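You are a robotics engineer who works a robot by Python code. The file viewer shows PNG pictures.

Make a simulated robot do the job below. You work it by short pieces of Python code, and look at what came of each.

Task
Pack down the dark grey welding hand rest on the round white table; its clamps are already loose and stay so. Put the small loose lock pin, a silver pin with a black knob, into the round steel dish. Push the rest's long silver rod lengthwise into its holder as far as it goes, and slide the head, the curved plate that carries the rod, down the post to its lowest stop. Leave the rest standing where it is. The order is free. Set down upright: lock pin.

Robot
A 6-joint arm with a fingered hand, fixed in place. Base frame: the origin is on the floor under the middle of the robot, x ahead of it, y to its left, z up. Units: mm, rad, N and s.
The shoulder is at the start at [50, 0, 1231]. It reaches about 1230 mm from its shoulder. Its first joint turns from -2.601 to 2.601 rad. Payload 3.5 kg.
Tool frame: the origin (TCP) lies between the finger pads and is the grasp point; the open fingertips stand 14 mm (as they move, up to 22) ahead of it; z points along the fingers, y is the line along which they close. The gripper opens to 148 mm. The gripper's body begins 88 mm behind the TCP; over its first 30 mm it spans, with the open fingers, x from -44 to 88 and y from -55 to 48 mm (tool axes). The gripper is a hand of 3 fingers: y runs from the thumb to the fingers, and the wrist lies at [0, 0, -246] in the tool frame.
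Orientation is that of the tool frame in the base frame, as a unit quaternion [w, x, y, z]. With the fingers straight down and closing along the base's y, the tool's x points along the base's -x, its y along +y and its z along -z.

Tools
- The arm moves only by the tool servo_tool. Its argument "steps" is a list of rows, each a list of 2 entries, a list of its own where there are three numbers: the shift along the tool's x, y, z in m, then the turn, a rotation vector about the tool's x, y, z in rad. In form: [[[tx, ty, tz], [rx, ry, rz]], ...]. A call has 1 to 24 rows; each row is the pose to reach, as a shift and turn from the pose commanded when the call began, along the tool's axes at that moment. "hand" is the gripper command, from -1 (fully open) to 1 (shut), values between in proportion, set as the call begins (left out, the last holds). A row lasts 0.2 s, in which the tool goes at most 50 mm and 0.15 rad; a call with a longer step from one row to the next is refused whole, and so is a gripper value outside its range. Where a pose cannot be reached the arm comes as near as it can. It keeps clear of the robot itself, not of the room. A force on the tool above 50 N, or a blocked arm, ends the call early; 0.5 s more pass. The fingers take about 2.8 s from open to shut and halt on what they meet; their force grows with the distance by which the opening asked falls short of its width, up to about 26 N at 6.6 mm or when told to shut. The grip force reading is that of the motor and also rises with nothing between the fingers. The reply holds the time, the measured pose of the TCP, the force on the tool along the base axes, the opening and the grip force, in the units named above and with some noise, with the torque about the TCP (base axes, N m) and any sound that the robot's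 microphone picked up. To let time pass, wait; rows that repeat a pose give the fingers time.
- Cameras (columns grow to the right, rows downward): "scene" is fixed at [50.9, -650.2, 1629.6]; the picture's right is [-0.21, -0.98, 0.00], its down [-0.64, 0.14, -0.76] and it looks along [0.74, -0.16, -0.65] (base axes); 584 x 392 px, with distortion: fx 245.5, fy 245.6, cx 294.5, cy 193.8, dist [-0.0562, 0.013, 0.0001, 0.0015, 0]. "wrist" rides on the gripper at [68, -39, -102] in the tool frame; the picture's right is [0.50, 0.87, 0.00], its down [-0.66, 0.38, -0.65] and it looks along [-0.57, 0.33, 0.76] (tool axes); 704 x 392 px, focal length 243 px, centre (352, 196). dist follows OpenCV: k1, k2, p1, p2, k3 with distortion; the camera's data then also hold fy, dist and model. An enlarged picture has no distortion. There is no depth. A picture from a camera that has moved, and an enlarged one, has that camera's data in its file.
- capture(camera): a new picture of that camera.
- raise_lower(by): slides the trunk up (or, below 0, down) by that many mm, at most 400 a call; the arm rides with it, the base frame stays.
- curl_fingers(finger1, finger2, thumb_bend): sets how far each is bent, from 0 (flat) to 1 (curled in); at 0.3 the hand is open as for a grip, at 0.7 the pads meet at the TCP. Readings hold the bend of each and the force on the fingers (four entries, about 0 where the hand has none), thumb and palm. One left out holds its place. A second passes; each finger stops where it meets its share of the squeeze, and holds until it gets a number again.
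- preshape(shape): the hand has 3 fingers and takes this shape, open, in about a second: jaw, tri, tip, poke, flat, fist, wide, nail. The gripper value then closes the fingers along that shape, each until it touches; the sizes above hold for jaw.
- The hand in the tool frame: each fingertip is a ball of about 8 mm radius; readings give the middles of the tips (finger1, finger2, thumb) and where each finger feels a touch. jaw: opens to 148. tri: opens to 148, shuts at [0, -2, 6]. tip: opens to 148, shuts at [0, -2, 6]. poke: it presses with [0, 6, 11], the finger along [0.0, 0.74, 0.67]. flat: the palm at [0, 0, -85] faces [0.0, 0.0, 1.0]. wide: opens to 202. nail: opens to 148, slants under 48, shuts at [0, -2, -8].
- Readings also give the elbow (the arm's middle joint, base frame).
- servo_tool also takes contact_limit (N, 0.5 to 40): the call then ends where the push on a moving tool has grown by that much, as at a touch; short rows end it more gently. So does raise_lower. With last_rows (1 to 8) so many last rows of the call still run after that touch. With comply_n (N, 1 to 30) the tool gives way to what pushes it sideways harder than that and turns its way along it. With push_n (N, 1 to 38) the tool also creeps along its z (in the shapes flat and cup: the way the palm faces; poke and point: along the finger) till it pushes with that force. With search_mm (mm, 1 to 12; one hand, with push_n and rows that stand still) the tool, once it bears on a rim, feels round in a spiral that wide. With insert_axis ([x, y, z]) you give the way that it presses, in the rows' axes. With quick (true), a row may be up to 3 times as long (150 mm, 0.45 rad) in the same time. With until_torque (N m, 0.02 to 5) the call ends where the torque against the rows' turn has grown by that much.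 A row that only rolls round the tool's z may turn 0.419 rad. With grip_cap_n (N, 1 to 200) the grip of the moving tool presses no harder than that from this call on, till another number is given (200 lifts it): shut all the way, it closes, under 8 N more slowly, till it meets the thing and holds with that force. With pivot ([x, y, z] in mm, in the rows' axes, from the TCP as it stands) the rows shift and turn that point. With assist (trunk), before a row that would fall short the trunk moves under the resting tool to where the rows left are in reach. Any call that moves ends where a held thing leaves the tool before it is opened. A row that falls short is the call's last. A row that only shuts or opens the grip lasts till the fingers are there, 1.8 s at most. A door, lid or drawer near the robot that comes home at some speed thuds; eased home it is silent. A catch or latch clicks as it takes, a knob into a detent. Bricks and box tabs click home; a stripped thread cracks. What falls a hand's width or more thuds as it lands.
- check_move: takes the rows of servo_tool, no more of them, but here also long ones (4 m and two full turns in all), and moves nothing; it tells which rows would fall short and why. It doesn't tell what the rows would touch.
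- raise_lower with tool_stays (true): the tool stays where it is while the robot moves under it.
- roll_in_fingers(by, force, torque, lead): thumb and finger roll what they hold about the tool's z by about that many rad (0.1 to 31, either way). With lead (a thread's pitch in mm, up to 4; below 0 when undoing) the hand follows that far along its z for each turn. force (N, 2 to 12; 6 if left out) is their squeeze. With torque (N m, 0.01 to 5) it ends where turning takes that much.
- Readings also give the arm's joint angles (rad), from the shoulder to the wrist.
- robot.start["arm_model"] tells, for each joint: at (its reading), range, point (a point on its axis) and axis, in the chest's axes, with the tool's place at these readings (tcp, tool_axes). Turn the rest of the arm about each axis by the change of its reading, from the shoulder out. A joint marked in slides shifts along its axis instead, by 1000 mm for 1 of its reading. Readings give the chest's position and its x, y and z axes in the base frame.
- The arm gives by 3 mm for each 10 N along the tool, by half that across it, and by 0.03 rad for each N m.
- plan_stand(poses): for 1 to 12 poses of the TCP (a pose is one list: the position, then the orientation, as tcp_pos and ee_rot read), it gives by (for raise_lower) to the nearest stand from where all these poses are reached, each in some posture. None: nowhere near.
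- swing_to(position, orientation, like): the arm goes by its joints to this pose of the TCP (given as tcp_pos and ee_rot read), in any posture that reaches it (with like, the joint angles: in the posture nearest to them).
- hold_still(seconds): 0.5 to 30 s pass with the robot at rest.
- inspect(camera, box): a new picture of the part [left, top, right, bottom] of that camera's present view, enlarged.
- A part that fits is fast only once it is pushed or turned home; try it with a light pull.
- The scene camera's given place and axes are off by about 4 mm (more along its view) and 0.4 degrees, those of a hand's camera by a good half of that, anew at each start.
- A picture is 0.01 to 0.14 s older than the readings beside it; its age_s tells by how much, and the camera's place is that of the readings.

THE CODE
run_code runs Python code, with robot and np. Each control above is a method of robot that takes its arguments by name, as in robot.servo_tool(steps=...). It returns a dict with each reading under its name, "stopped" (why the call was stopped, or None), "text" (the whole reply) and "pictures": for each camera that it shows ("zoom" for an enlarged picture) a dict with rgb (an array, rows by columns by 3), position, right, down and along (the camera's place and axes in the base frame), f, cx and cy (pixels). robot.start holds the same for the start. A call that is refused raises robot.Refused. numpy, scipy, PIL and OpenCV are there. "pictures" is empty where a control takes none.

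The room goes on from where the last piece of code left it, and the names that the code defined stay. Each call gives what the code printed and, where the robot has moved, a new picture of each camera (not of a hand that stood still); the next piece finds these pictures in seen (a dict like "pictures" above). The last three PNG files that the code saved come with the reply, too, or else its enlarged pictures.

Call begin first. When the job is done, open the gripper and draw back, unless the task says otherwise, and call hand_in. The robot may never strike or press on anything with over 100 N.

Request:
begin()

```text
The code runs in /workdir/runs/start0.
time_s: 0.0
tcp_pos: [863.4, -181.5, 985.0]
ee_rot: [0.0, 0.0, 1.0, 0.0]
ft_force: [0.5, 0.3, 0.1]
wrist_torque: [-0.01, 0.0, 0.0]
grip_width: 147.9
gripper_force: 0.1
shape: jaw
bend: [0.3, 0.3, 0.3]
finger forces: [0.0, 0.0, 0.0, 0.0, 0.0, 0.1]
fingertips: [[70.8, 40.5, 5.4], [-70.5, 40.8, 5.5], [0.4, -82.2, 5.6]]
joint angles: [0.218, 0.0, 0.173, 0.222, 0.0, -1.571, -1.789]
elbow: [766.4, -158.7, 1230.3]
trunk travel left (down, up): [-746.0, 224.0]
chest position: [-1.2, -0.3, 1231.2]
chest axes: [[1.0, 0.0, 0.0], [0.0, 1.0, 0.0], [0.0, 0.0, 1.0]]
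at 0 s; pictures: scene, wrist
```

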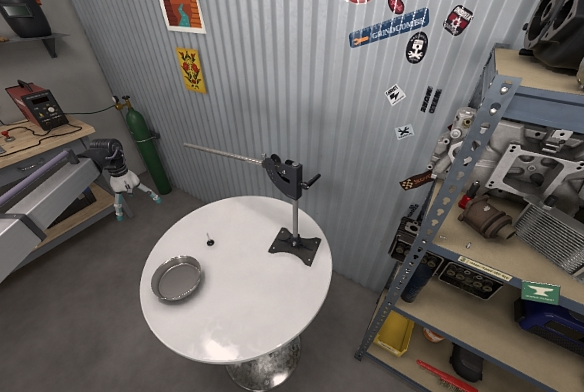

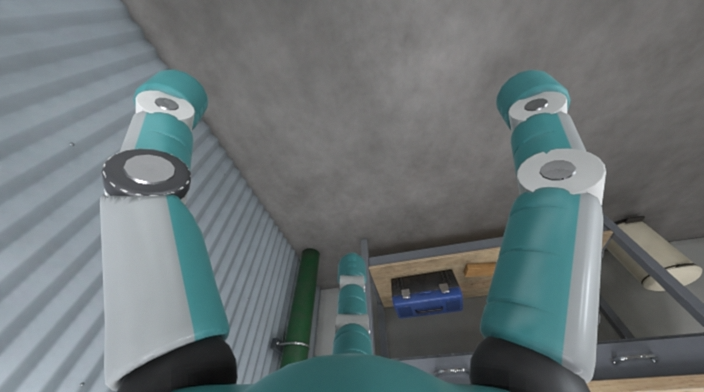

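```python
import numpy as np
from PIL import Image
print({k:(v if k!='pictures' else None) for k,v in robot.start.items()})
for c,p in robot.start['pictures'].items():
    print(c,{k:v for k,v in p.items() if k!='rgb'})
r=robot.inspect(camera='scene',box=[170,120,340,280])
print(r['text'])
r=robot.inspect(camera='scene',box=[240,135,330,215])
r=robot.inspect(camera='scene',box=[140,215,240,315])
```

```text
{'stopped': None, 'text': 'time_s: 0.0\ntcp_pos: [863.4, -181.5, 985.0]\nee_rot: [0.0, 0.0, 1.0, 0.0]\nft_force: [0.5, 0.3, 0.1]\nwrist_torque: [-0.01, 0.0, 0.0]\ngrip_width: 147.9\ngripper_force: 0.1\nshape: jaw\nbend: [0.3, 0.3, 0.3]\nfinger forces: [0.0, 0.0, 0.0, 0.0, 0.0, 0.1]\nfingertips: [[70.8, 40.5, 5.4], [-70.5, 40.8, 5.5], [0.4, -82.2, 5.6]]\njoint angles: [0.218, 0.0, 0.173, 0.222, 0.0, -1.571, -1.789]\nelbow: [766.4, -158.7, 1230.3]\ntrunk travel left (down, up): [-746.0, 224.0]\nchest position: [-1.2, -0.3, 1231.2]\nchest axes: [[1.0, 0.0, 0.0], [0.0, 1.0, 0.0], [0.0, 0.0, 1.0]]', 'time_s': 0.0, 'tcp_pos': [863.4, -181.5, 985.0], 'ee_rot': [0.0, 0.0, 1.0, 0.0], 'ft_force': [0.5, 0.3, 0.1], 'wrist_torque': [-0.01, 0.0, 0.0], 'grip_width': 147.9, 'gripper_force': 0.1, 'shape': 'jaw', 'bend': [0.3, 0.3, 0.3], 'finger forces': [0.0, 0.0, 0.0, 0.0, 0.0, 0.1], 'fingertips': [[70.8, 40.5, 5.4], [-70.5, 40.8, 5.5], [0.4, -82.2, 5.6]], 'joint angles': [0.218, 0.0, 0.173, 0.222, 0.0, -1.571, -1.789], 'elbow': [766.4, -158.7, 1230.3], 'trunk travel left (down, up)': [-746.0, 224.0], 'chest position': [-1.2, -0.3, 1231.2], 'chest axes': [[1.0, 0.0, 0.0], [0.0, 1.0, 0.0], [0.0, 0.0, 1.0]], 'pictures': None, 'arm_model': {'at': [0.21834, 0.0, 0.17279, 0.22078, 0.0, -1.5708, -1.78896], 'range': [[-2.56563, 2.56563], [0.0, 0.0], [0.0, 0.27925], [0.0, 0.27925], [-2.86234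, 2.86234], [-2.00713, 2.00713], [-3.00197, 3.00197]], 'point': [[50.0, 0.0, -109.9], [50.0, 0.0, 0.1], [531.1, -106.7, 0.1], [766.2, -158.9, 0.1], [766.2, -158.9, 0.1], [863.8, -180.5, 0.1], [863.8, -180.5, -64.9]], 'axis': [[0.0, 0.0, -1.0], [0.0, 0.0, 0.0], [0.9763, -0.2165, 0.0], [0.9763, -0.2165, 0.0], [0.9763, -0.2165, 0.0], [-0.2165, -0.9763, 0.0], [0.0, 0.0, -1.0]], 'slides': [False, False, True, True, False, False, False], 'tcp': [863.8, -180.5, -245.6], 'tool_axes': [[-1.0, 0.0, 0.0], [0.0, 1.0, 0.0], [0.0, 0.0, -1.0]]}}
scene {'position': array([  50.9, -650.2, 1629.6]), 'right': array([-0.2072, -0.9783,  0.    ]), 'down': array([-0.6373,  0.135 , -0.7587]), 'along': array([ 0.7423, -0.1572, -0.6514]), 'f': 245.5, 'cx': 294.5, 'cy': 193.8, 'fy': 245.6, 'dist': array([-0.0562,  0.013 ,  0.0001,  0.0015,  0.    ]), 'model': 'radial', 'age_s': 0.068}
wrist {'position': array([ 796.5, -219.6, 1087.1]), 'right': array([-4.995e-01,  8.663e-01, -5.000e-04]), 'down': array([0.6557, 0.3784, 0.6533]), 'along': array([ 0.5662,  0.3261, -0.7571]), 'f': 242.7, 'cx': 352.0, 'cy': 196.0, 'age_s': 0.019}
2.40 times; it has an f, cx and cy of its own
at 0 s; pictures: 002_zoom.png, 003_zoom.png, 004_zoom.png
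```

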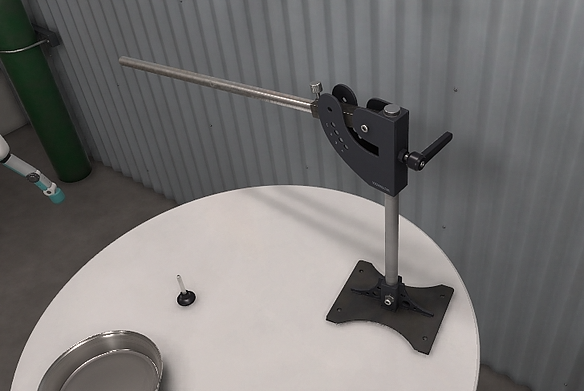

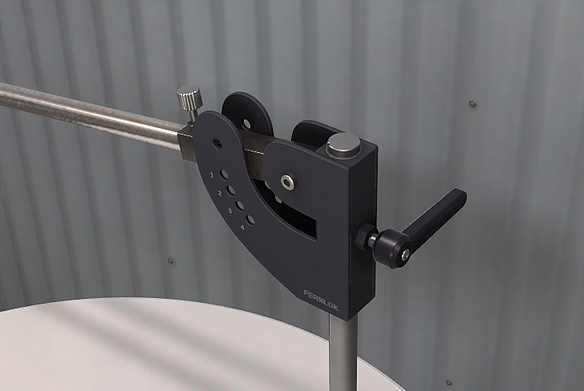

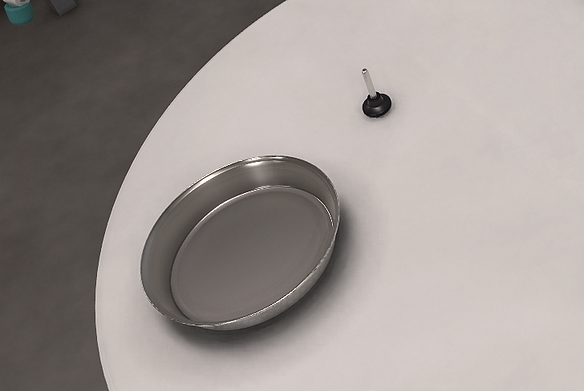

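```python
import cv2
from scipy.spatial.transform import Rotation as Rot
np.set_printoptions(precision=3,suppress=True,linewidth=160)
S={'r':robot.start}
def q2R(q): return Rot.from_quat([q[1],q[2],q[3],q[0]]).as_matrix()
def R2q(R):
    q=Rot.from_matrix(R).as_quat(); return [float(q[3]),float(q[0]),float(q[1]),float(q[2])]
CMD={'p':np.array([863.8,-180.5,985.4]),'R':q2R([0,0,1,0])}
def upd(r):
    S['r']=r; return r
def pose():
    r=S['r']; return np.array(r['tcp_pos']),q2R(r['ee_rot'])
def brief(r):
    print('stop',r['stopped'],'| pos',r['tcp_pos'],'q',r['ee_rot'],'F',r['ft_force'],'T',r['wrist_torque'],'w',r['grip_width'],'gf',r['gripper_force'],'j',r['joint angles'],'trunk',r.get('trunk travel left (down, up)'))
    for l in r['text'].split('\n'):
        if l.split(':')[0] not in ('time_s','tcp_pos','ee_rot','ft_force','wrist_torque','grip_width','gripper_force','shape','bend','finger forces','fingertips','joint angles','elbow','trunk travel left (down, up)','chest position','chest axes'): print('   >',l)
def ray(p,u,v):
    if 'dist' in p and p['dist'] is not None and np.any(p['dist']):
        K=np.array([[p['f'],0,p['cx']],[0,p.get('fy',p['f']),p['cy']],[0,0,1]])
        x,y=cv2.undistortPoints(np.array([[[u,v]]],float),K,np.array(p['dist']))[0,0]
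    else:
        x=(u-p['cx'])/p['f']; y=(v-p['cy'])/p.get('fy',p['f'])
    d=np.array(p['along'])+x*np.array(p['right'])+y*np.array(p['down'])
    return np.array(p['position'],float),d/np.linalg.norm(d)
def proj(p,X):
    d=np.array(X,float)-p['position']; c=np.array([d@p['right'],d@p['down'],d@p['along']])
    K=np.array([[p['f'],0,p['cx']],[0,p.get('fy',p['f']),p['cy']],[0,0,1]])
    dist=np.array(p['dist']) if 'dist' in p else np.zeros(5)
    return cv2.projectPoints(c[None],np.zeros(3),np.zeros(3),K,dist)[0][0,0]
def onz(p,u,v,z):
    o,d=ray(p,u,v); return o+d*(z-o[2])/d[2]
def tri(*obs):
    A=np.zeros((3,3));b=np.zeros(3);rs=[ray(*o) for o in obs]
    for o,d in rs:
        M=np.eye(3)-np.outer(d,d);A+=M;b+=M@o
    X=np.linalg.solve(A,b)
    return X,np.array([np.linalg.norm(np.cross(X-o,d)) for o,d in rs])
def Rz(a): return Rot.from_euler('z',a,degrees=True).as_matrix()
RD=q2R([0,0,1,0])
def rows_to(p,R,step=40,astep=0.13,p0=None,R0=None):
    if p0 is None: p0,R0=pose()
    dp=R0.T@(np.array(p,float)-p0); rv=Rot.from_matrix(R0.T@R).as_rotvec()
    n=max(1,int(np.ceil(np.linalg.norm(dp)/step)),int(np.ceil(np.linalg.norm(rv)/astep)))
    return [[list(map(float,dp*i/n/1000)),list(map(float,rv*i/n))] for i in range(1,n+1)]
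def goto(p=None,R=None,step=40,astep=0.13,quiet=False,**kw):
    p0,R0=pose()
    if p is None:p=p0
    if R is None:R=R0
    for k in range(8):
        rows=rows_to(p,R,step,astep)
        r=upd(robot.servo_tool(steps=rows[:24],**kw))
        if len(rows)<=24 or r['stopped']: break
    if not quiet: brief(r)
    return r
Z0=robot.inspect(camera='scene',box=[170,120,340,280])['pictures']['zoom']
r=upd(robot.raise_lower(by=200)); brief(r)
print(robot.check_move(steps=[rows_to([800,-200,1185],Rz(-110)@RD,1e4,10)[-1]])['text'])
r=goto([800,-200,1185],Rz(-110)@RD)
print(r['pictures'].keys())
```

```text
stop None | pos [864.2, -181.1, 1185.4] q [0.0, 0.0, 1.0, 0.0] F [-0.1, 0.2, 0.0] T [-0.01, -0.01, 0.0] w 147.9 gf 0.1 j [0.218, 0.0, 0.173, 0.222, 0.0, -1.571, -1.789] trunk [-946.0, 24.0]
every row is in reach
fingertips at the last pose, as now bent (base frame): [[862.0, -147.0, 1179.0], [814.0, -280.0, 1179.0], [723.0, -171.0, 1179.0]]
stop None | pos [800.1, -200.5, 1186.0] q [0.002, 0.819, 0.573, -0.001] F [-0.1, 0.4, -0.8] T [-0.02, -0.01, 0.02] w 147.9 gf 0.1 j [0.26, 0.0, 0.145, 0.19, -0.003, -1.569, 0.089] trunk [-946.0, 24.0]
   > joints allow a turn about the tool's z of: [2.793, -2.967]
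dict_keys([])
at 6 s; pictures: scene, wrist, 005_zoom.png
```

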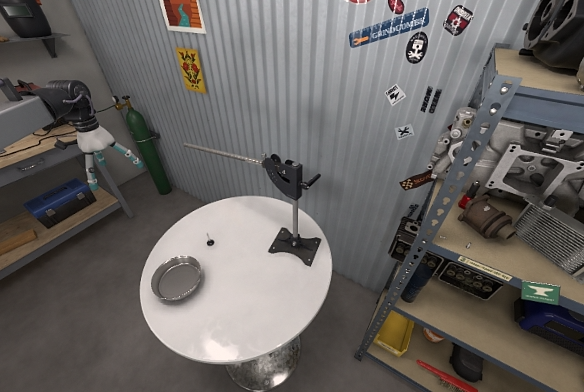

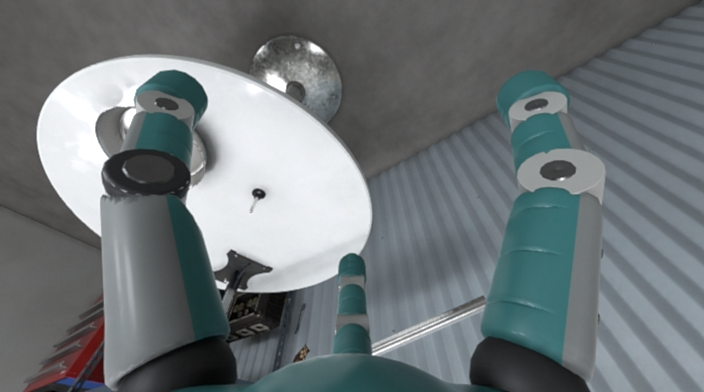

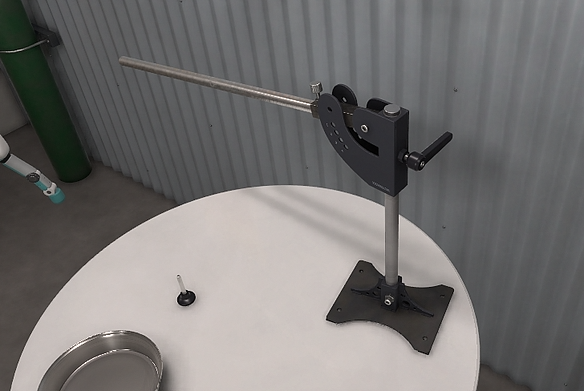

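```python
W1=seen['wrist'];SC=seen['scene']
print(tri((W1,258.5,193),(Z0,186,298)))
print(tri((W1,252,212),(Z0,178.5,276)))
Wa=robot.inspect(camera='wrist',box=[190,160,330,330])['pictures']['zoom']
Wb=robot.inspect(camera='wrist',box=[350,220,650,392])['pictures']['zoom']
Zp=robot.inspect(camera='scene',box=[185,220,245,260])['pictures']['zoom']
```

```text
(array([ 657.613, -464.462,  918.086]), array([1.672, 1.672]))
(array([ 659.294, -465.738,  968.421]), array([0.209, 0.209]))
at 6 s; pictures: 010_zoom.png, 011_zoom.png, 012_zoom.png
```

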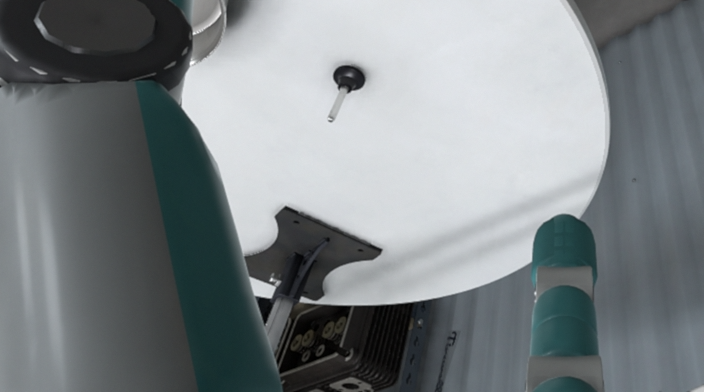

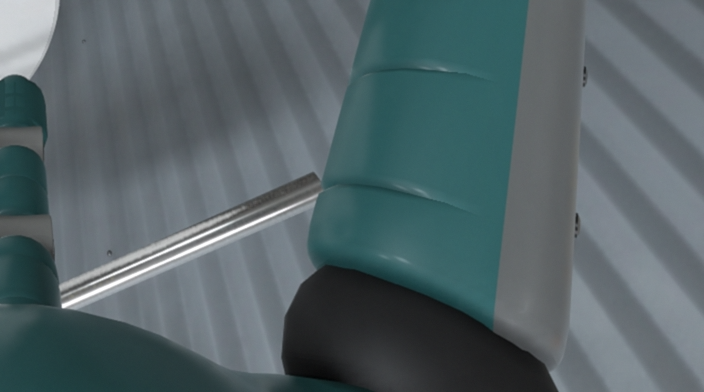

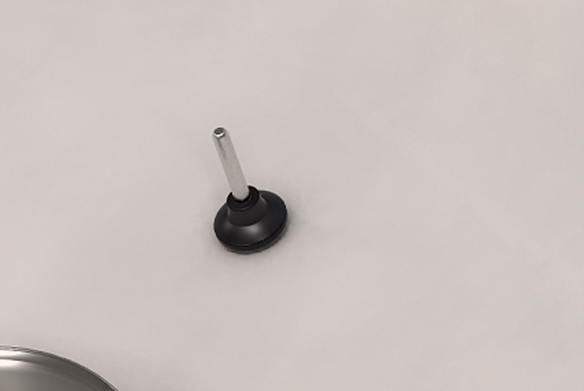

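```python
print('pin top',tri((Wa,330.5,119),(Zp,220,132)))
print('pin knob',tri((Wa,349,77),(Zp,251,222)))
print('rod end',tri((Wb,318,183),(Z0,120,62)))
print('base c',tri((Wa,383,250),(Z0,361,261)))
print('base c2',tri((Wa,286,206),(Z0,326,321)))
for n,uv in dict(c1=(361,261),c2=(326,321),c3=(428,355),c4=(454,290),post=(391,305)).items(): print(n,onz(Z0,*uv,915))
for uv in [(140,295),(180,355),(230,364),(300,335),(332,265),(315,220),(255,196),(200,207),(160,240)]: print(onz(SC,*uv,910))
for uv in [(152,285),(201,268),(185,256),(168,301)]: print('dish',onz(SC,*uv,945))
for z in (1200,1220,1240): print(onz(Z0,392,109,z),onz(Z0,312,107,z-15),onz(Z0,120,62,z-15))
```

```text
pin top (array([ 657.486, -465.587,  968.779]), array([0.971, 0.971]))
pin knob (array([ 657.084, -465.45 ,  917.076]), array([0.735, 0.735]))
rod end (array([1003.278, -389.927, 1139.323]), array([1.41, 1.41]))
base c (array([ 676.955, -735.383,  917.064]), array([1.13, 1.13]))
base c2 (array([ 575.585, -666.471,  916.141]), array([0.012, 0.012]))
c1 [ 680.091 -736.258  915.   ]
c2 [ 576.412 -666.49   915.   ]
c3 [ 490.801 -797.608  915.   ]
c4 [ 592.55  -865.625  915.   ]
post [ 584.873 -765.263  915.   ]
[ 498.686 -253.81   910.   ]
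[ 303.455 -398.61   910.   ]
[ 258.268 -526.692  910.   ]
[ 290.531 -715.895  910.   ]
[ 483.676 -871.176  910.   ]
[ 696.377 -870.791  910.   ]
[ 892.711 -648.276  910.   ]
[ 869.982 -410.655  910.   ]
[ 715.402 -274.608  910.   ]
dish [ 504.184 -302.041  945.   ]
dish [ 536.669 -446.949  945.   ]
dish [ 594.588 -390.447  945.   ]
dish [ 442.234 -359.228  945.   ]
[ 679.857 -786.47  1200.   ] [ 729.07  -685.989 1185.   ] [ 911.774 -414.657 1185.   ]
[ 650.576 -780.126 1220.   ] [ 698.563 -684.379 1205.   ] [ 873.049 -425.253 1205.   ]
[ 621.295 -773.782 1240.   ] [ 668.056 -682.769 1225.   ] [ 834.323 -435.849 1225.   ]
at 6 s; pictures: none, as the robot has not moved
```

```python
p,R=pose()
Rn=Rot.from_euler('x',-35,degrees=True).as_matrix()@Rz(-120)@RD
print(Rn)
print(robot.check_move(steps=[rows_to([720,-230,1220],Rn,1e4,10)[-1]])['text'])
r=goto([720,-230,1220],Rn)
```

```text
[[ 0.5    0.866  0.   ]
 [ 0.709 -0.41  -0.574]
 [-0.497  0.287 -0.819]]
would fall short: row 1 (row 1: the arm can't take that pose from this posture; short by 84.0 mm and 0.576 rad; no clear posture reaches the last pose from here; it does with the tool turned by [0.122, 0.192, -0.122] rad about the base axes; with assist the robot looks for a place from which the rows are in reach)
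fingertips at the last pose, as now bent (base frame): [[791.0, -199.0, 1190.0], [720.0, -300.0, 1261.0], [649.0, -199.0, 1191.0]]
stop None | pos [792.6, -201.7, 1186.6] q [0.026, 0.823, 0.567, -0.015] F [1.0, -0.4, 0.5] T [-0.01, 0.03, -0.02] w 147.9 gf 0.1 j [0.248, 0.0, 0.14, 0.183, -0.054, -1.55, 0.119] trunk [-946.0, 24.0]
   > out of reach, approached as far as the arm can: row 1 (row 1: the arm can't take that pose from this posture; short by 10.0 mm and 0.07 rad)
   > joints allow a turn about the tool's z of: [2.793, -3.142]
at 7 s; pictures: scene, wrist
```

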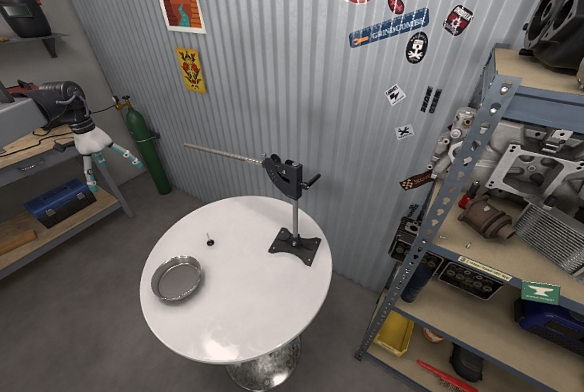

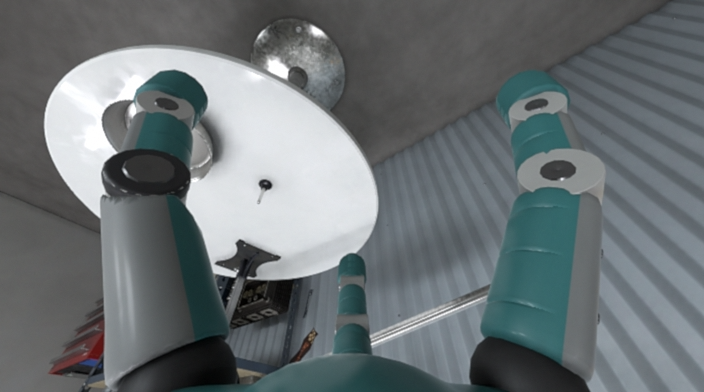

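```python
p,R=pose()
for dz in (-5,-10,-20,-40,-100,10,20):
    print(dz,robot.check_move(steps=[rows_to(p+[0,0,dz],R,1e4,10)[-1]])['text'].split('\n')[0])
print(S['r']['text'])
```

```text
-5 would fall short: row 1 (row 1: the arm can't take that pose from this posture; short by 5.0 mm and 0.0 rad; no clear posture reaches the last pose from here; with assist the robot looks for a place from which the rows are in reach)
-10 would fall short: row 1 (row 1: the arm can't take that pose from this posture; short by 10.0 mm and 0.0 rad; no clear posture reaches the last pose from here; with assist the robot looks for a place from which the rows are in reach)
-20 would fall short: row 1 (row 1: the arm can't take that pose from this posture; short by 20.0 mm and 0.0 rad; no clear posture reaches the last pose from here; with assist the robot looks for a place from which the rows are in reach)
-40 would fall short: row 1 (row 1: the arm can't take that pose from this posture; short by 40.0 mm and 0.0 rad; no clear posture reaches the last pose from here; with assist the robot looks for a place from which the rows are in reach)
-100 would fall short: row 1 (row 1: the arm can't take that pose from this posture; short by 100.0 mm and 0.0 rad; the last pose is in reach with the trunk moved by -100.0 mm; with assist the robot looks for a place from which the rows are in reach)
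10 would fall short: row 1 (row 1: the arm can't take that pose from this posture; short by 10.0 mm and 0.0 rad; no clear posture reaches the last pose from here; it does with the tool turned by [-0.087, -0.244, 0.017] rad about the base axes; with assist the robot looks for a place from which the rows are in reach)
20 would fall short: row 1 (row 1: the arm can't take that pose from this posture; short by 20.0 mm and 0.0 rad; no clear posture reaches the last pose from here; with assist the robot looks for a place from which the rows are in reach)
time_s: 6.7
tcp_pos: [792.6, -201.7, 1186.6]
ee_rot: [0.026, 0.823, 0.567, -0.015]
ft_force: [1.0, -0.4, 0.5]
wrist_torque: [-0.01, 0.03, -0.02]
grip_width: 147.9
gripper_force: 0.1
shape: jaw
bend: [0.3, 0.3, 0.3]
finger forces: [0.0, 0.0, 0.0, 0.1, 0.1, 0.0]
fingertips: [[70.8, 40.5, 5.4], [-70.5, 40.8, 5.5], [0.4, -82.2, 5.6]]
joint angles: [0.248, 0.0, 0.14, 0.183, -0.054, -1.55, 0.119]
elbow: [695.0, -164.0, 1430.7]
out of reach, approached as far as the arm can: row 1 (row 1: the arm can't take that pose from this posture; short by 10.0 mm and 0.07 rad)
joints allow a turn about the tool's z of: [2.793, -3.142]
trunk travel left (down, up): [-946.0, 24.0]
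chest position: [0.1, -0.4, 1430.8]
chest axes: [[1.0, 0.0, -0.0003], [0.0, 1.0, 0.0002], [0.0003, -0.0002, 1.0]]
at 7 s; pictures: scene, wrist
```

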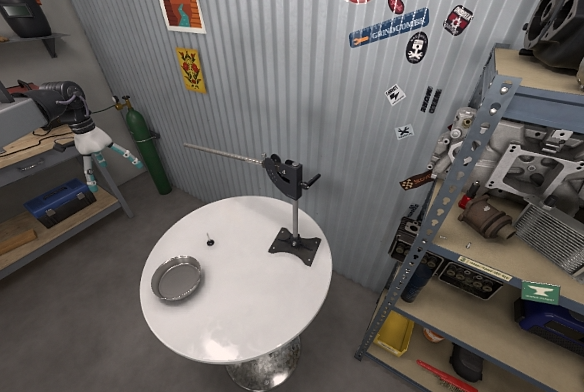

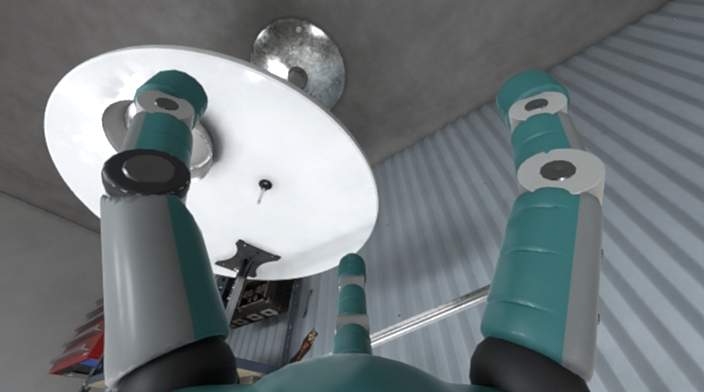

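```python
from scipy.spatial.transform import Slerp
L=246.0
def wrist():
    p,R=pose(); return p-L*R[:,2]
def plan(wxy=None,R=None,txy=None,step=40,astep=0.12,n=None):
    p0,R0=pose(); w0=p0-L*R0[:,2]
    if R is None: R=R0
    if txy is not None: wxy=np.array(txy[:2],float)-L*R[:2,2]
    if wxy is None: wxy=w0[:2]
    w1=np.array([wxy[0],wxy[1],w0[2]],float)
    rv=Rot.from_matrix(R0.T@R).as_rotvec()
    def mk(n):
        rows=[];prev=p0;mx=0
        for i in range(1,n+1):
            Ri=R0@Rot.from_rotvec(rv*i/n).as_matrix()
            pi=w0+(w1-w0)*i/n+L*Ri[:,2]
            mx=max(mx,np.linalg.norm(pi-prev));prev=pi
            rows.append([list(map(float,R0.T@(pi-p0)/1000)),list(map(float,rv*i/n))])
        return rows,mx
    if n is None:
        n=max(1,int(np.ceil(np.linalg.norm(rv)/astep)))
        while mk(n)[1]>step: n+=1
    return mk(n)[0]
def mv(wxy=None,R=None,txy=None,step=40,astep=0.12,quiet=False,**kw):
    if R is None: R=pose()[1]
    if wxy is None and txy is None: wxy=wrist()[:2]
    for k in range(10):
        rows=plan(wxy,R,txy,step,astep)
        r=upd(robot.servo_tool(steps=rows[:24],**kw))
        if len(rows)<=24 or r['stopped'] or 'out of reach' in r['text']: break
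    if not quiet: brief(r)
    return r
def chk(wxy=None,R=None,txy=None):
    rows=plan(wxy,R,txy)
    if len(rows)>24: rows=plan(wxy,R,txy,n=24)
    print(robot.check_move(steps=rows)['text'])
def lift(by,**kw):
    r=upd(robot.raise_lower(by=float(by),**kw)); brief(r); return r
def toz(z,**kw): return lift(z-pose()[0][2],**kw)
def Rx(a): return Rot.from_euler('x',a,degrees=True).as_matrix()
def Ry(a): return Rot.from_euler('y',a,degrees=True).as_matrix()
Rn=Rx(-30)@Rz(-120)@RD
chk([760,-100],Rn)
r=mv([760,-100],Rn)
```

```text
every row is in reach
fingertips at the last pose, as now bent (base frame): [[830.0, -191.0, 1193.0], [759.0, -298.0, 1254.0], [688.0, -191.0, 1193.0]]
stop None | pos [759.1, -224.6, 1219.0] q [0.224, 0.837, 0.481, -0.131] F [0.2, -1.0, -0.1] T [-0.01, -0.03, -0.01] w 147.9 gf 0.1 j [0.141, 0.0, 0.117, 0.161, -0.52, -1.503, 0.405] trunk [-946.0, 24.0]
   > joints allow a turn about the tool's z of: [2.618, -3.316]
at 8 s; pictures: scene, wrist
```

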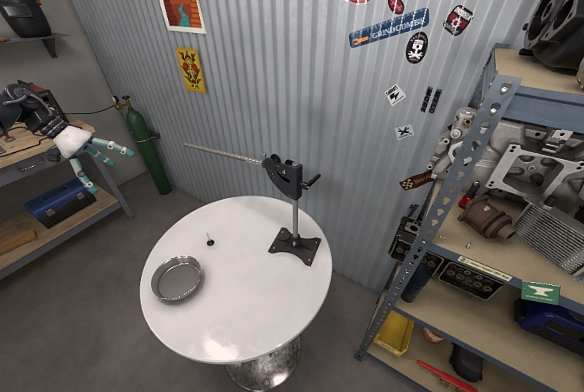

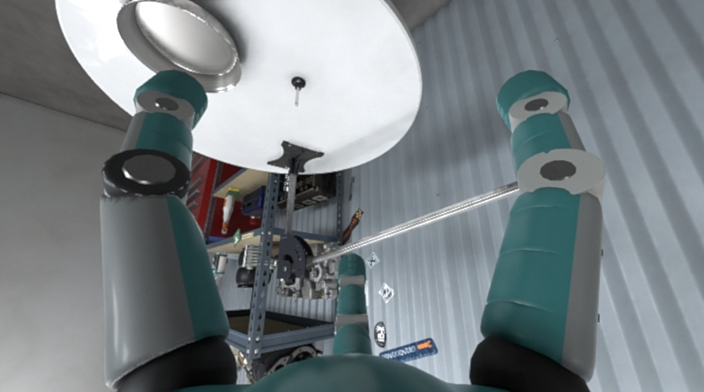

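```python
W2=seen['wrist']
Wc=robot.inspect(camera='wrist',box=[240,220,380,300])['pictures']['zoom']
Wd=robot.inspect(camera='wrist',box=[420,160,560,240])['pictures']['zoom']
We=robot.inspect(camera='wrist',box=[100,0,340,135])['pictures']['zoom']
def plane(p,a,b):
    o,d1=ray(p,*a);_,d2=ray(p,*b);n=np.cross(d1,d2);n/=np.linalg.norm(n);return o,n
def hit(p,uv,pl):
    o,d=ray(p,*uv);return o+d*((pl[0]-o)@pl[1])/(d@pl[1])
pl=plane(W2,(330,255),(515,187))
print(hit(Z0,(120,62),pl),hit(Z0,(310,106),pl))
pl=plane(W1,(375,348),(484,303))
print(hit(Z0,(120,62),pl),hit(Z0,(310,106),pl))
print(W2['position'])
```

```text
[ 987.674 -393.89  1145.801] [ 674.372 -680.765 1222.663]
[ 970.997 -398.454 1154.414] [ 708.36  -682.431 1200.48 ]
[ 759.3 -105.6 1266.3]
at 8 s; pictures: 027_zoom.png, 028_zoom.png, 029_zoom.png
```

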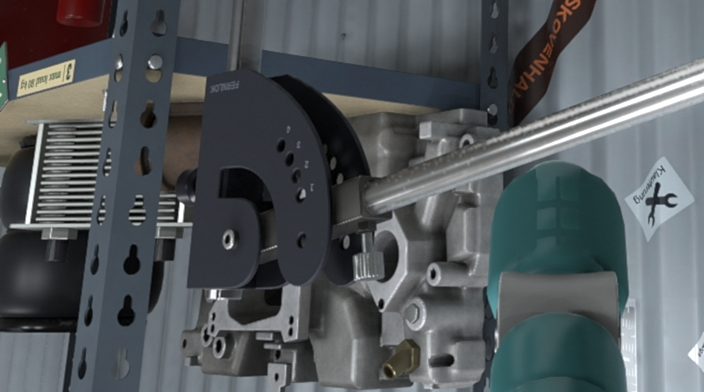

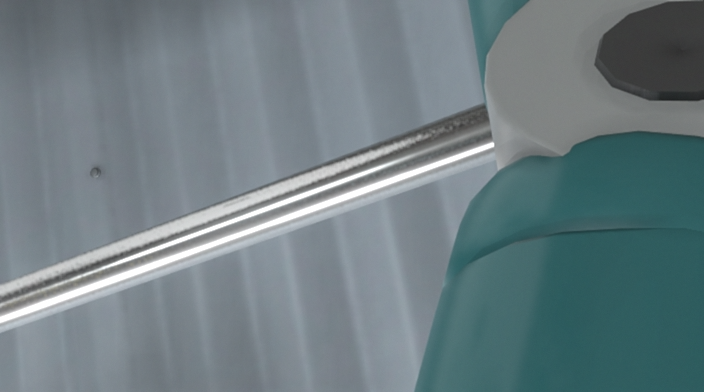

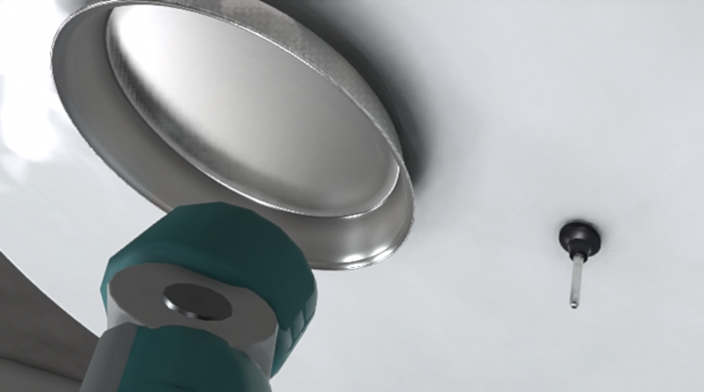

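```python
print('bolt',tri((Wc,229,239),(Z0,365,128)))
print('knurl top',tri((Wc,368,280),(Z0,316,85)))
print('big hole',tri((Wc,301,241),(Z0,329.5,109)))
print('post top',tri((Wc,226,298),(Z0,392,108)))
print('pin top',tri((We,574,305),(Zp,220,132),(Wa,330.5,119)))
Rn=Rz(35)@Rx(-30)@Rz(-120)@RD
chk([780,-60],Rn)
r=mv([780,-60],Rn)
```

```text
bolt (array([ 589.355, -735.586, 1240.004]), array([0.357, 0.357]))
knurl top (array([ 667.048, -690.256, 1258.28 ]), array([1.859, 1.859]))
big hole (array([ 633.236, -701.065, 1242.129]), array([0.109, 0.109]))
post top (array([ 582.239, -765.319, 1268.067]), array([0.063, 0.063]))
pin top (array([ 657.338, -465.356,  968.463]), array([0.769, 1.347, 0.618]))
every row is in reach
fingertips at the last pose, as now bent (base frame): [[890.0, -92.0, 1193.0], [893.0, -220.0, 1254.0], [774.0, -174.0, 1193.0]]
stop None | pos [849.7, -160.5, 1217.0] q [0.253, 0.651, 0.714, -0.056] F [-0.7, -0.4, 0.5] T [-0.01, 0.01, 0.0] w 147.9 gf 0.1 j [0.08, 0.0, 0.126, 0.166, -0.419, -1.244, -0.105] trunk [-946.0, 24.0]
   > joints allow a turn about the tool's z of: [2.967, -2.793]
at 10 s; pictures: scene, wrist
```

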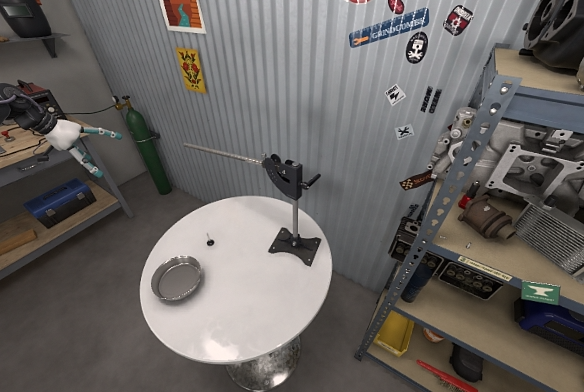

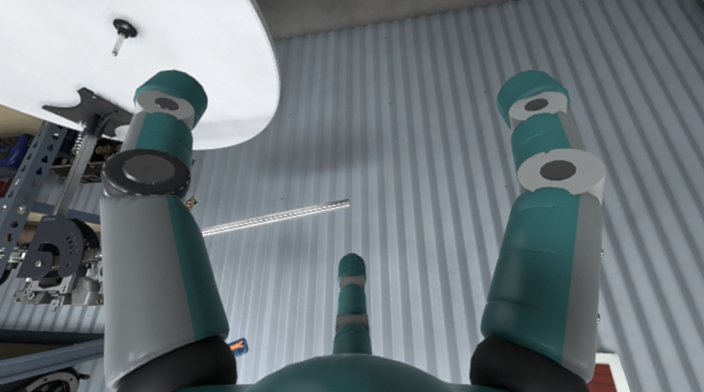

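```python
W3=seen['wrist']
Wf=robot.inspect(camera='wrist',box=[290,170,410,238])['pictures']['zoom']
Zr=robot.inspect(camera='scene',box=[170,120,270,187])['pictures']['zoom']
print(tri((W3,349.5,203.5),(Z0,120,62)))
Wg=robot.inspect(camera='wrist',box=[0,190,200,310])['pictures']['zoom']
for uv in [(275,40),(510,2)]: print('wall floor',onz(W3,*uv,0))
for uv in [(370,178),(690,5)]: print('wall floor',onz(W1,*uv,0))
```

```text
(array([1005.579, -389.327, 1139.169]), array([2.324, 2.324]))
wall floor [ 1002.567 -1123.215     0.   ]
wall floor [1859.527 -275.354    0.   ]
wall floor [ 1069.354 -1048.873     0.   ]
wall floor [2181.357   60.564    0.   ]
at 10 s; pictures: 033_zoom.png, 034_zoom.png, 035_zoom.png
```

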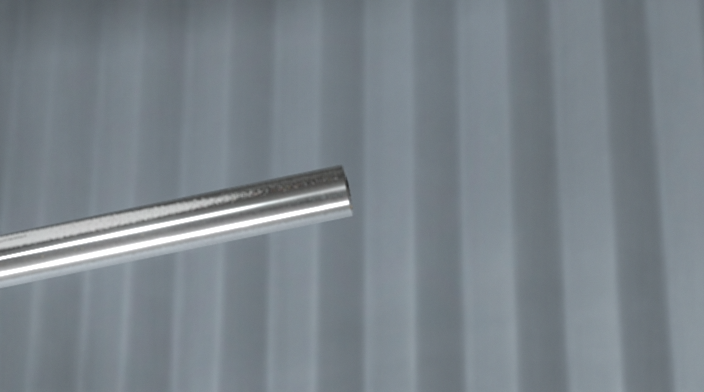

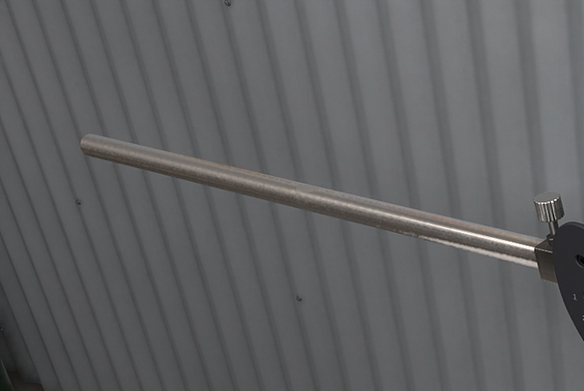

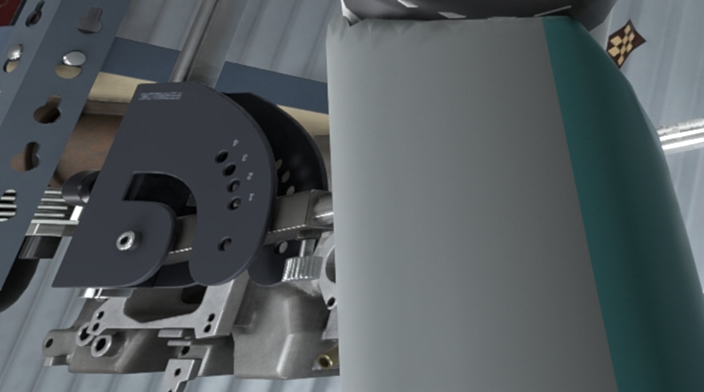

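```python
RP=Rz(-120)@RD
mv([740,-120],RP)
chk([620,-400],RP)
r=mv([620,-400],RP)
```

```text
stop None | pos [739.7, -119.5, 1185.6] q [0.001, 0.865, 0.501, 0.001] F [-0.3, -0.3, 0.0] T [-0.03, 0.01, -0.01] w 147.9 gf 0.0 j [0.171, 0.0, 0.11, 0.15, 0.0, -1.567, 0.351] trunk [-946.0, 24.0]
   > joints allow a turn about the tool's z of: [2.618, -3.316]
every row is in reach
fingertips at the last pose, as now bent (base frame): [[691.0, -358.0, 1179.0], [619.0, -481.0, 1178.0], [549.0, -357.0, 1179.0]]
stop None | pos [619.2, -398.3, 1186.1] q [0.001, 0.867, 0.498, 0.001] F [-0.5, 0.4, -0.3] T [-0.03, 0.0, -0.01] w 147.9 gf 0.1 j [0.611, 0.0, 0.108, 0.147, 0.002, -1.567, -0.082] trunk [-946.0, 24.0]
   > joints allow a turn about the tool's z of: [2.967, -2.793]
at 14 s; pictures: scene, wrist
```

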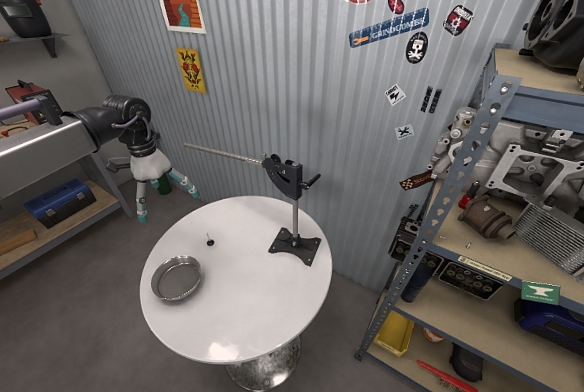

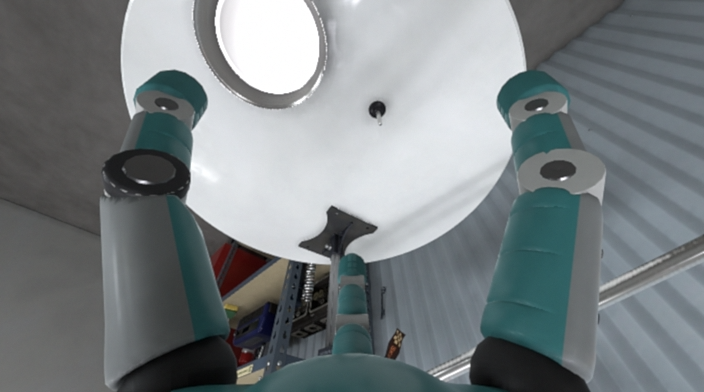

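```python
W4=seen['wrist']
Wh=robot.inspect(camera='wrist',box=[170,0,420,140])['pictures']['zoom']
Zd=robot.inspect(camera='scene',box=[135,245,225,305])['pictures']['zoom']
ims=[]
for sh in ('poke','tip'):
    r=upd(robot.preshape(shape=sh)); print(r['fingertips'],r['bend'])
    ims.append(robot.inspect(camera='scene',box=[80,90,230,240])['pictures']['zoom']['rgb'])
Image.fromarray(np.hstack(ims)).save('shapes.png')
Image.fromarray(Wh['rgb']).save('a.png');Image.fromarray(Zd['rgb']).save('b.png')
```

```text
[[14.7, 8.9, -31.2], [-15.0, 7.9, -29.2], [0.9, 3.4, 6.4]] [0.78, 0.78, 0.92]
[[69.2, 39.6, 5.9], [-68.4, 39.6, 5.4], [0.0, -80.4, 7.0]] [0.31, 0.31, 0.31]
at 17 s; pictures: scene, wrist, shapes.png, a.png, b.png
```

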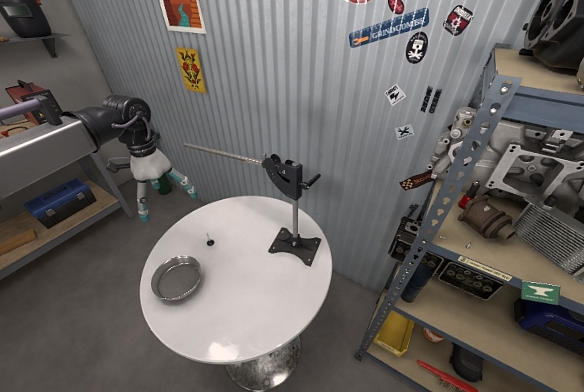

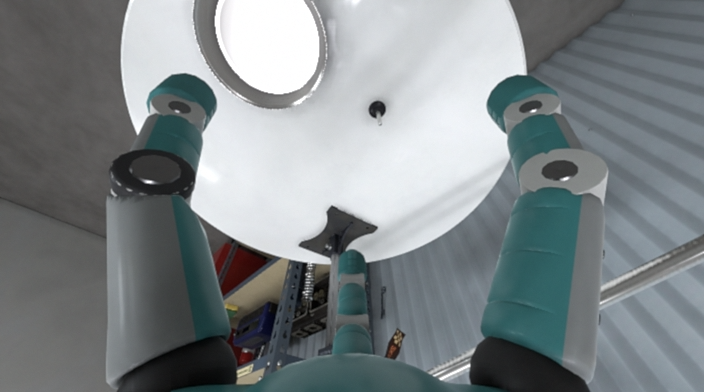

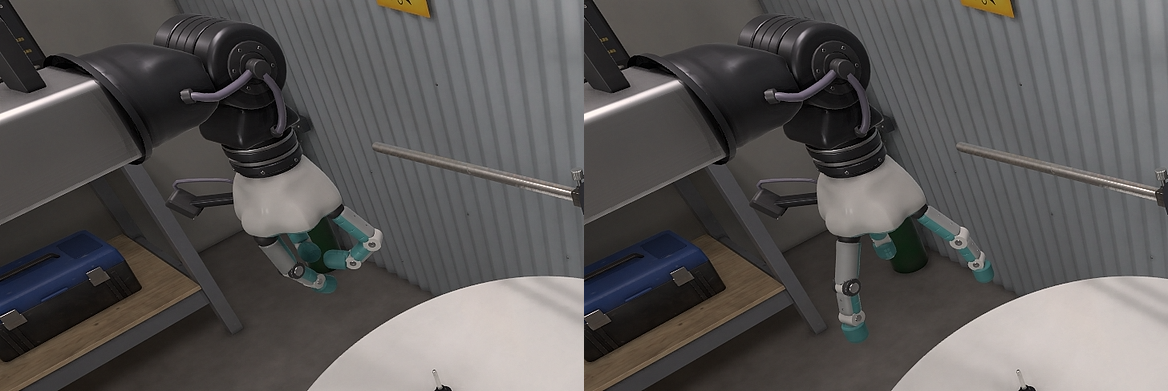

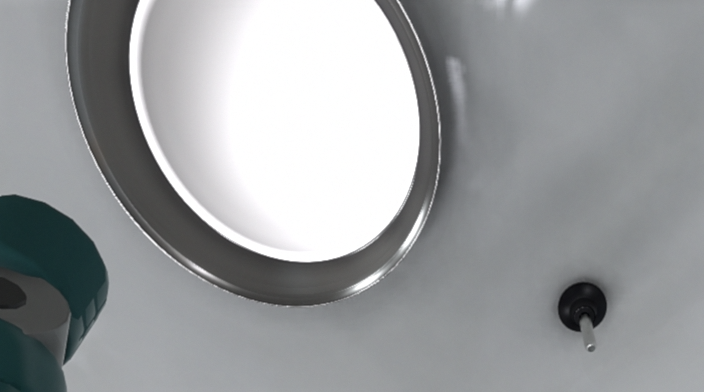

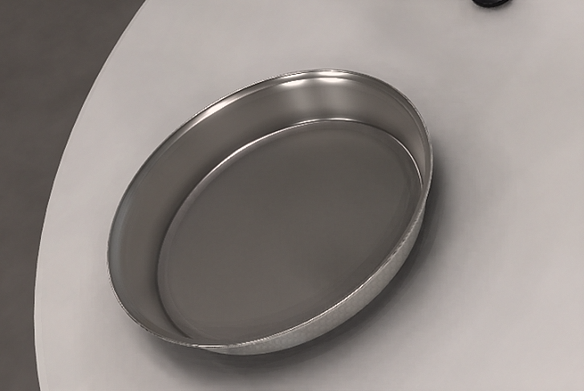

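```python
from scipy.optimize import least_squares
def fitcirc(obs,x0):
    def f(x):
        return [np.linalg.norm(onz(p,u,v,x[2])[:2]-x[:2])-x[3] for p,u,v in obs]
    s=least_squares(f,x0);return s.x,np.abs(s.fun).max()
rim=[(Wh,*uv) for uv in [(66,50),(80,135),(135,225),(210,285),(300,306),(370,284),(425,220),(441,140),(425,50)]]+[(Zd,*uv) for uv in [(107,260),(130,185),(200,110),(320,69),(400,92),(433,160),(400,250),(300,325),(200,346),(135,320)]]
print(fitcirc(rim,[520,-375,945,77]))
bot=[(Wh,*uv) for uv in [(129,65),(150,150),(215,228),(305,262),(380,235),(420,140),(405,55)]]+[(Zd,*uv) for uv in [(157,270),(190,190),(260,135),(335,119),(400,140),(420,175)]]
print(fitcirc(bot,[520,-375,915,70]))
print('pin top',tri((Wh,590.5,348),(We,574,305),(Zp,220,132),(Wa,330.5,119)))
print('pin top wrist only',tri((Wh,590.5,348),(We,574,305),(Wa,330.5,119)))
print('knob',tri((Wh,582.5,306),(We,580,238),(Wa,349,77)), 'dia',48/Wh['f']*np.linalg.norm(Wh['position']-[657,-465,915]))
```

```text
(array([ 515.744, -375.218,  954.881,   74.911]), np.float64(2.2464140631165463))
(array([ 516.362, -374.752,  925.818,   63.397]), np.float64(1.6686290214246782))
pin top (array([ 658.045, -465.044,  968.624]), array([1.618, 1.172, 1.146, 1.14 ]))
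pin top wrist only (array([ 658.211, -463.136,  970.377]), array([1.527, 0.947, 0.628]))
knob (array([ 658.398, -461.938,  919.766]), array([1.514, 1.221, 0.713])) dia 28.320282381981272
at 17 s; pictures: none, as the robot has not moved
```

```python
r=mv([658,-464],RP,hand=0.2)
r=toz(1030)
r=upd(robot.hold_still(seconds=0.5));print(r['fingertips'],r['grip_width'])
```

```text
stop None | pos [659.0, -466.6, 1186.9] q [-0.002, 0.867, 0.498, -0.002] F [-0.6, -0.6, -0.1] T [-0.01, -0.01, 0.04] w 110.1 gf 0.1 j [0.653, 0.0, 0.147, 0.182, -0.002, -1.576, -0.124] trunk [-946.0, 24.0]
   > joints allow a turn about the tool's z of: [3.142, -2.793]
stop None | pos [658.9, -466.0, 1028.3] q [-0.001, 0.867, 0.498, -0.001] F [-0.8, 1.0, 0.4] T [0.02, 0.02, 0.0] w 58.4 gf 0.1 j [0.653, 0.0, 0.147, 0.182, -0.002, -1.574, -0.124] trunk [-789.0, 181.0]
[[31.2, 19.5, 5.9], [-32.6, 18.7, 5.9], [-0.1, -38.6, 5.6]] 58.4
at 21 s; pictures: scene, wrist
```

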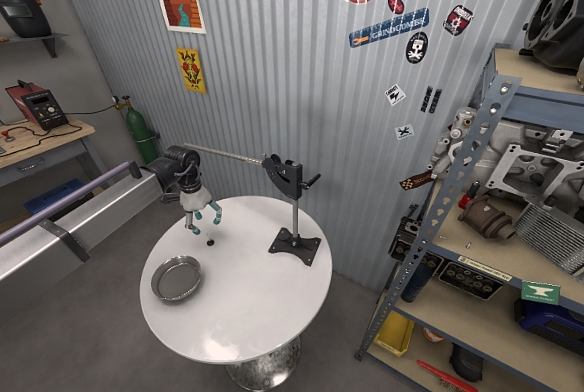

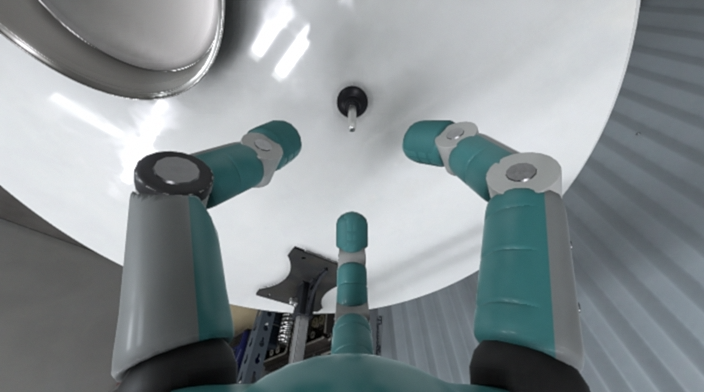

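```python
Wi=robot.inspect(camera='wrist',box=[300,75,410,140])['pictures']['zoom']
r=toz(990)
r=upd(robot.hold_still(seconds=0.5));brief(r)
Wj=robot.inspect(camera='wrist',box=[295,100,415,175])['pictures']['zoom']
Zq=robot.inspect(camera='scene',box=[165,195,255,255])['pictures']['zoom']
```

```text
stop None | pos [659.2, -465.9, 990.2] q [-0.001, 0.867, 0.498, -0.001] F [0.2, 0.5, 0.1] T [0.03, -0.01, -0.01] w 58.4 gf 0.0 j [0.653, 0.0, 0.147, 0.182, -0.002, -1.574, -0.124] trunk [-751.0, 219.0]
stop None | pos [660.3, -465.5, 990.3] q [-0.001, 0.867, 0.498, -0.001] F [-0.2, -0.3, 0.4] T [0.0, -0.03, 0.02] w 58.4 gf 0.1 j [0.653, 0.0, 0.147, 0.182, -0.002, -1.574, -0.124] trunk [-751.0, 219.0]
   > mean force: [-0.34, -0.18, -0.11]
at 22 s; pictures: scene, wrist, 051_zoom.png, 054_zoom.png, 055_zoom.png
```

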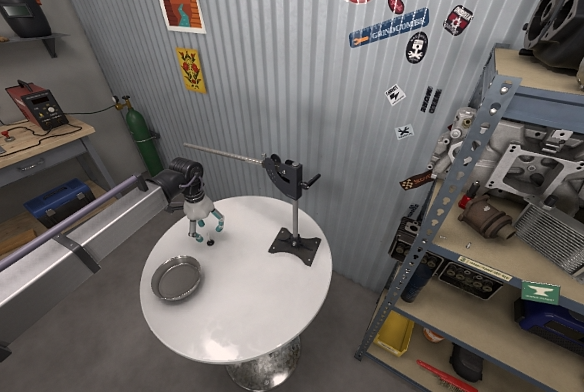

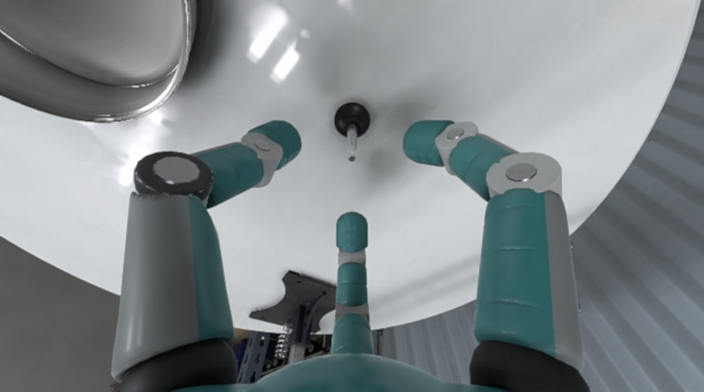

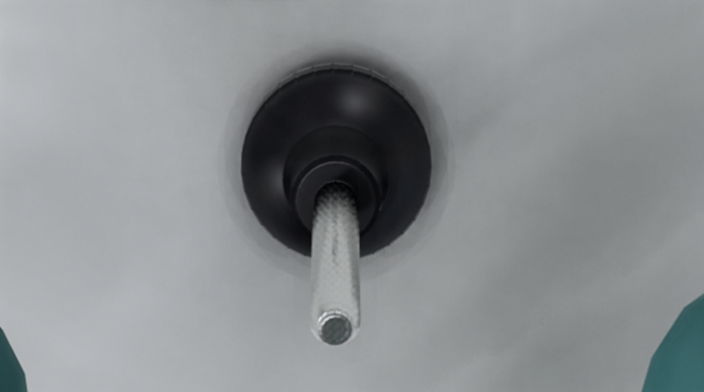

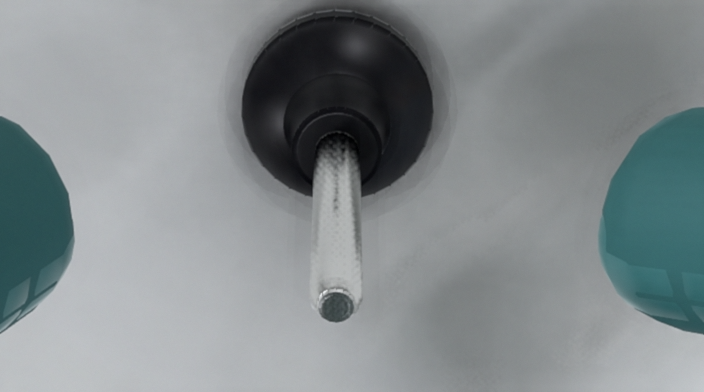

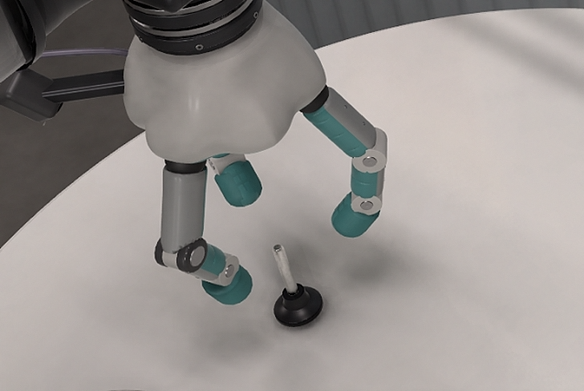

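```python
print('top',tri((Wi,335.5,328),(Wj,336,305),(Wh,590.5,348),(We,574,305),(Zp,220,132)))
print('top',tri((Wi,335.5,328),(Wj,336,305)))
print('top',tri((Wi,335.5,328),(Wj,336,305),(Zq,277,247)))
print('neck',tri((Wi,336,203),(Wj,336,154),(Zp,242,199)))
print('knob',tri((Wi,336,165),(Wj,337,105),(Zp,251,224)))
print('shaft d',49/Wj['f']*np.linalg.norm(Wj['position']-[658,-465,965]),'knob d',190/Wj['f']*np.linalg.norm(Wj['position']-[658,-465,918]))
```

```text
top (array([ 658.884, -465.181,  968.147]), array([0.759, 0.125, 0.838, 1.949, 0.755]))
top (array([ 659.311, -464.74 ,  968.719]), array([0.322, 0.322]))
top (array([ 659.382, -465.167,  968.146]), array([0.282, 0.402, 0.249]))
neck (array([ 659.167, -465.184,  929.416]), array([0.383, 0.376, 0.012]))
knob (array([ 659.196, -465.148,  914.224]), array([0.313, 0.359, 0.049]))
shaft d 5.700736008280968 knob d 28.358701612902838
at 22 s; pictures: none, as the robot has not moved
```

```python
r=toz(956)
still=[[[0,0,0],[0,0,0]]]
r=upd(robot.servo_tool(steps=still*4,hand=0.72));brief(r);print(r['fingertips'])
Wk=robot.inspect(camera='wrist',box=[285,110,425,230])['pictures']['zoom']
Zq=robot.inspect(camera='scene',box=[175,210,245,257])['pictures']['zoom']
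```

```text
stop None | pos [660.7, -464.7, 955.2] q [-0.001, 0.867, 0.498, -0.001] F [0.0, 0.1, 0.3] T [0.01, 0.04, -0.03] w 58.4 gf 0.0 j [0.653, 0.0, 0.147, 0.182, -0.002, -1.574, -0.124] trunk [-716.0, 254.0]
stop None | pos [659.0, -466.6, 956.0] q [-0.001, 0.867, 0.498, -0.001] F [0.0, 0.6, -0.2] T [0.01, 0.03, -0.04] w 22.3 gf 0.0 j [0.653, 0.0, 0.147, 0.182, -0.002, -1.574, -0.124] trunk [-716.0, 254.0]
   > mean force: [0.01, -0.12, -0.25]
   > joints allow a turn about the tool's z of: [3.142, -2.793]
[[16.4, 9.0, 6.1], [-15.9, 9.2, 5.7], [0.5, -19.4, 5.8]]
at 25 s; pictures: scene, wrist, 059_zoom.png, 060_zoom.png
```

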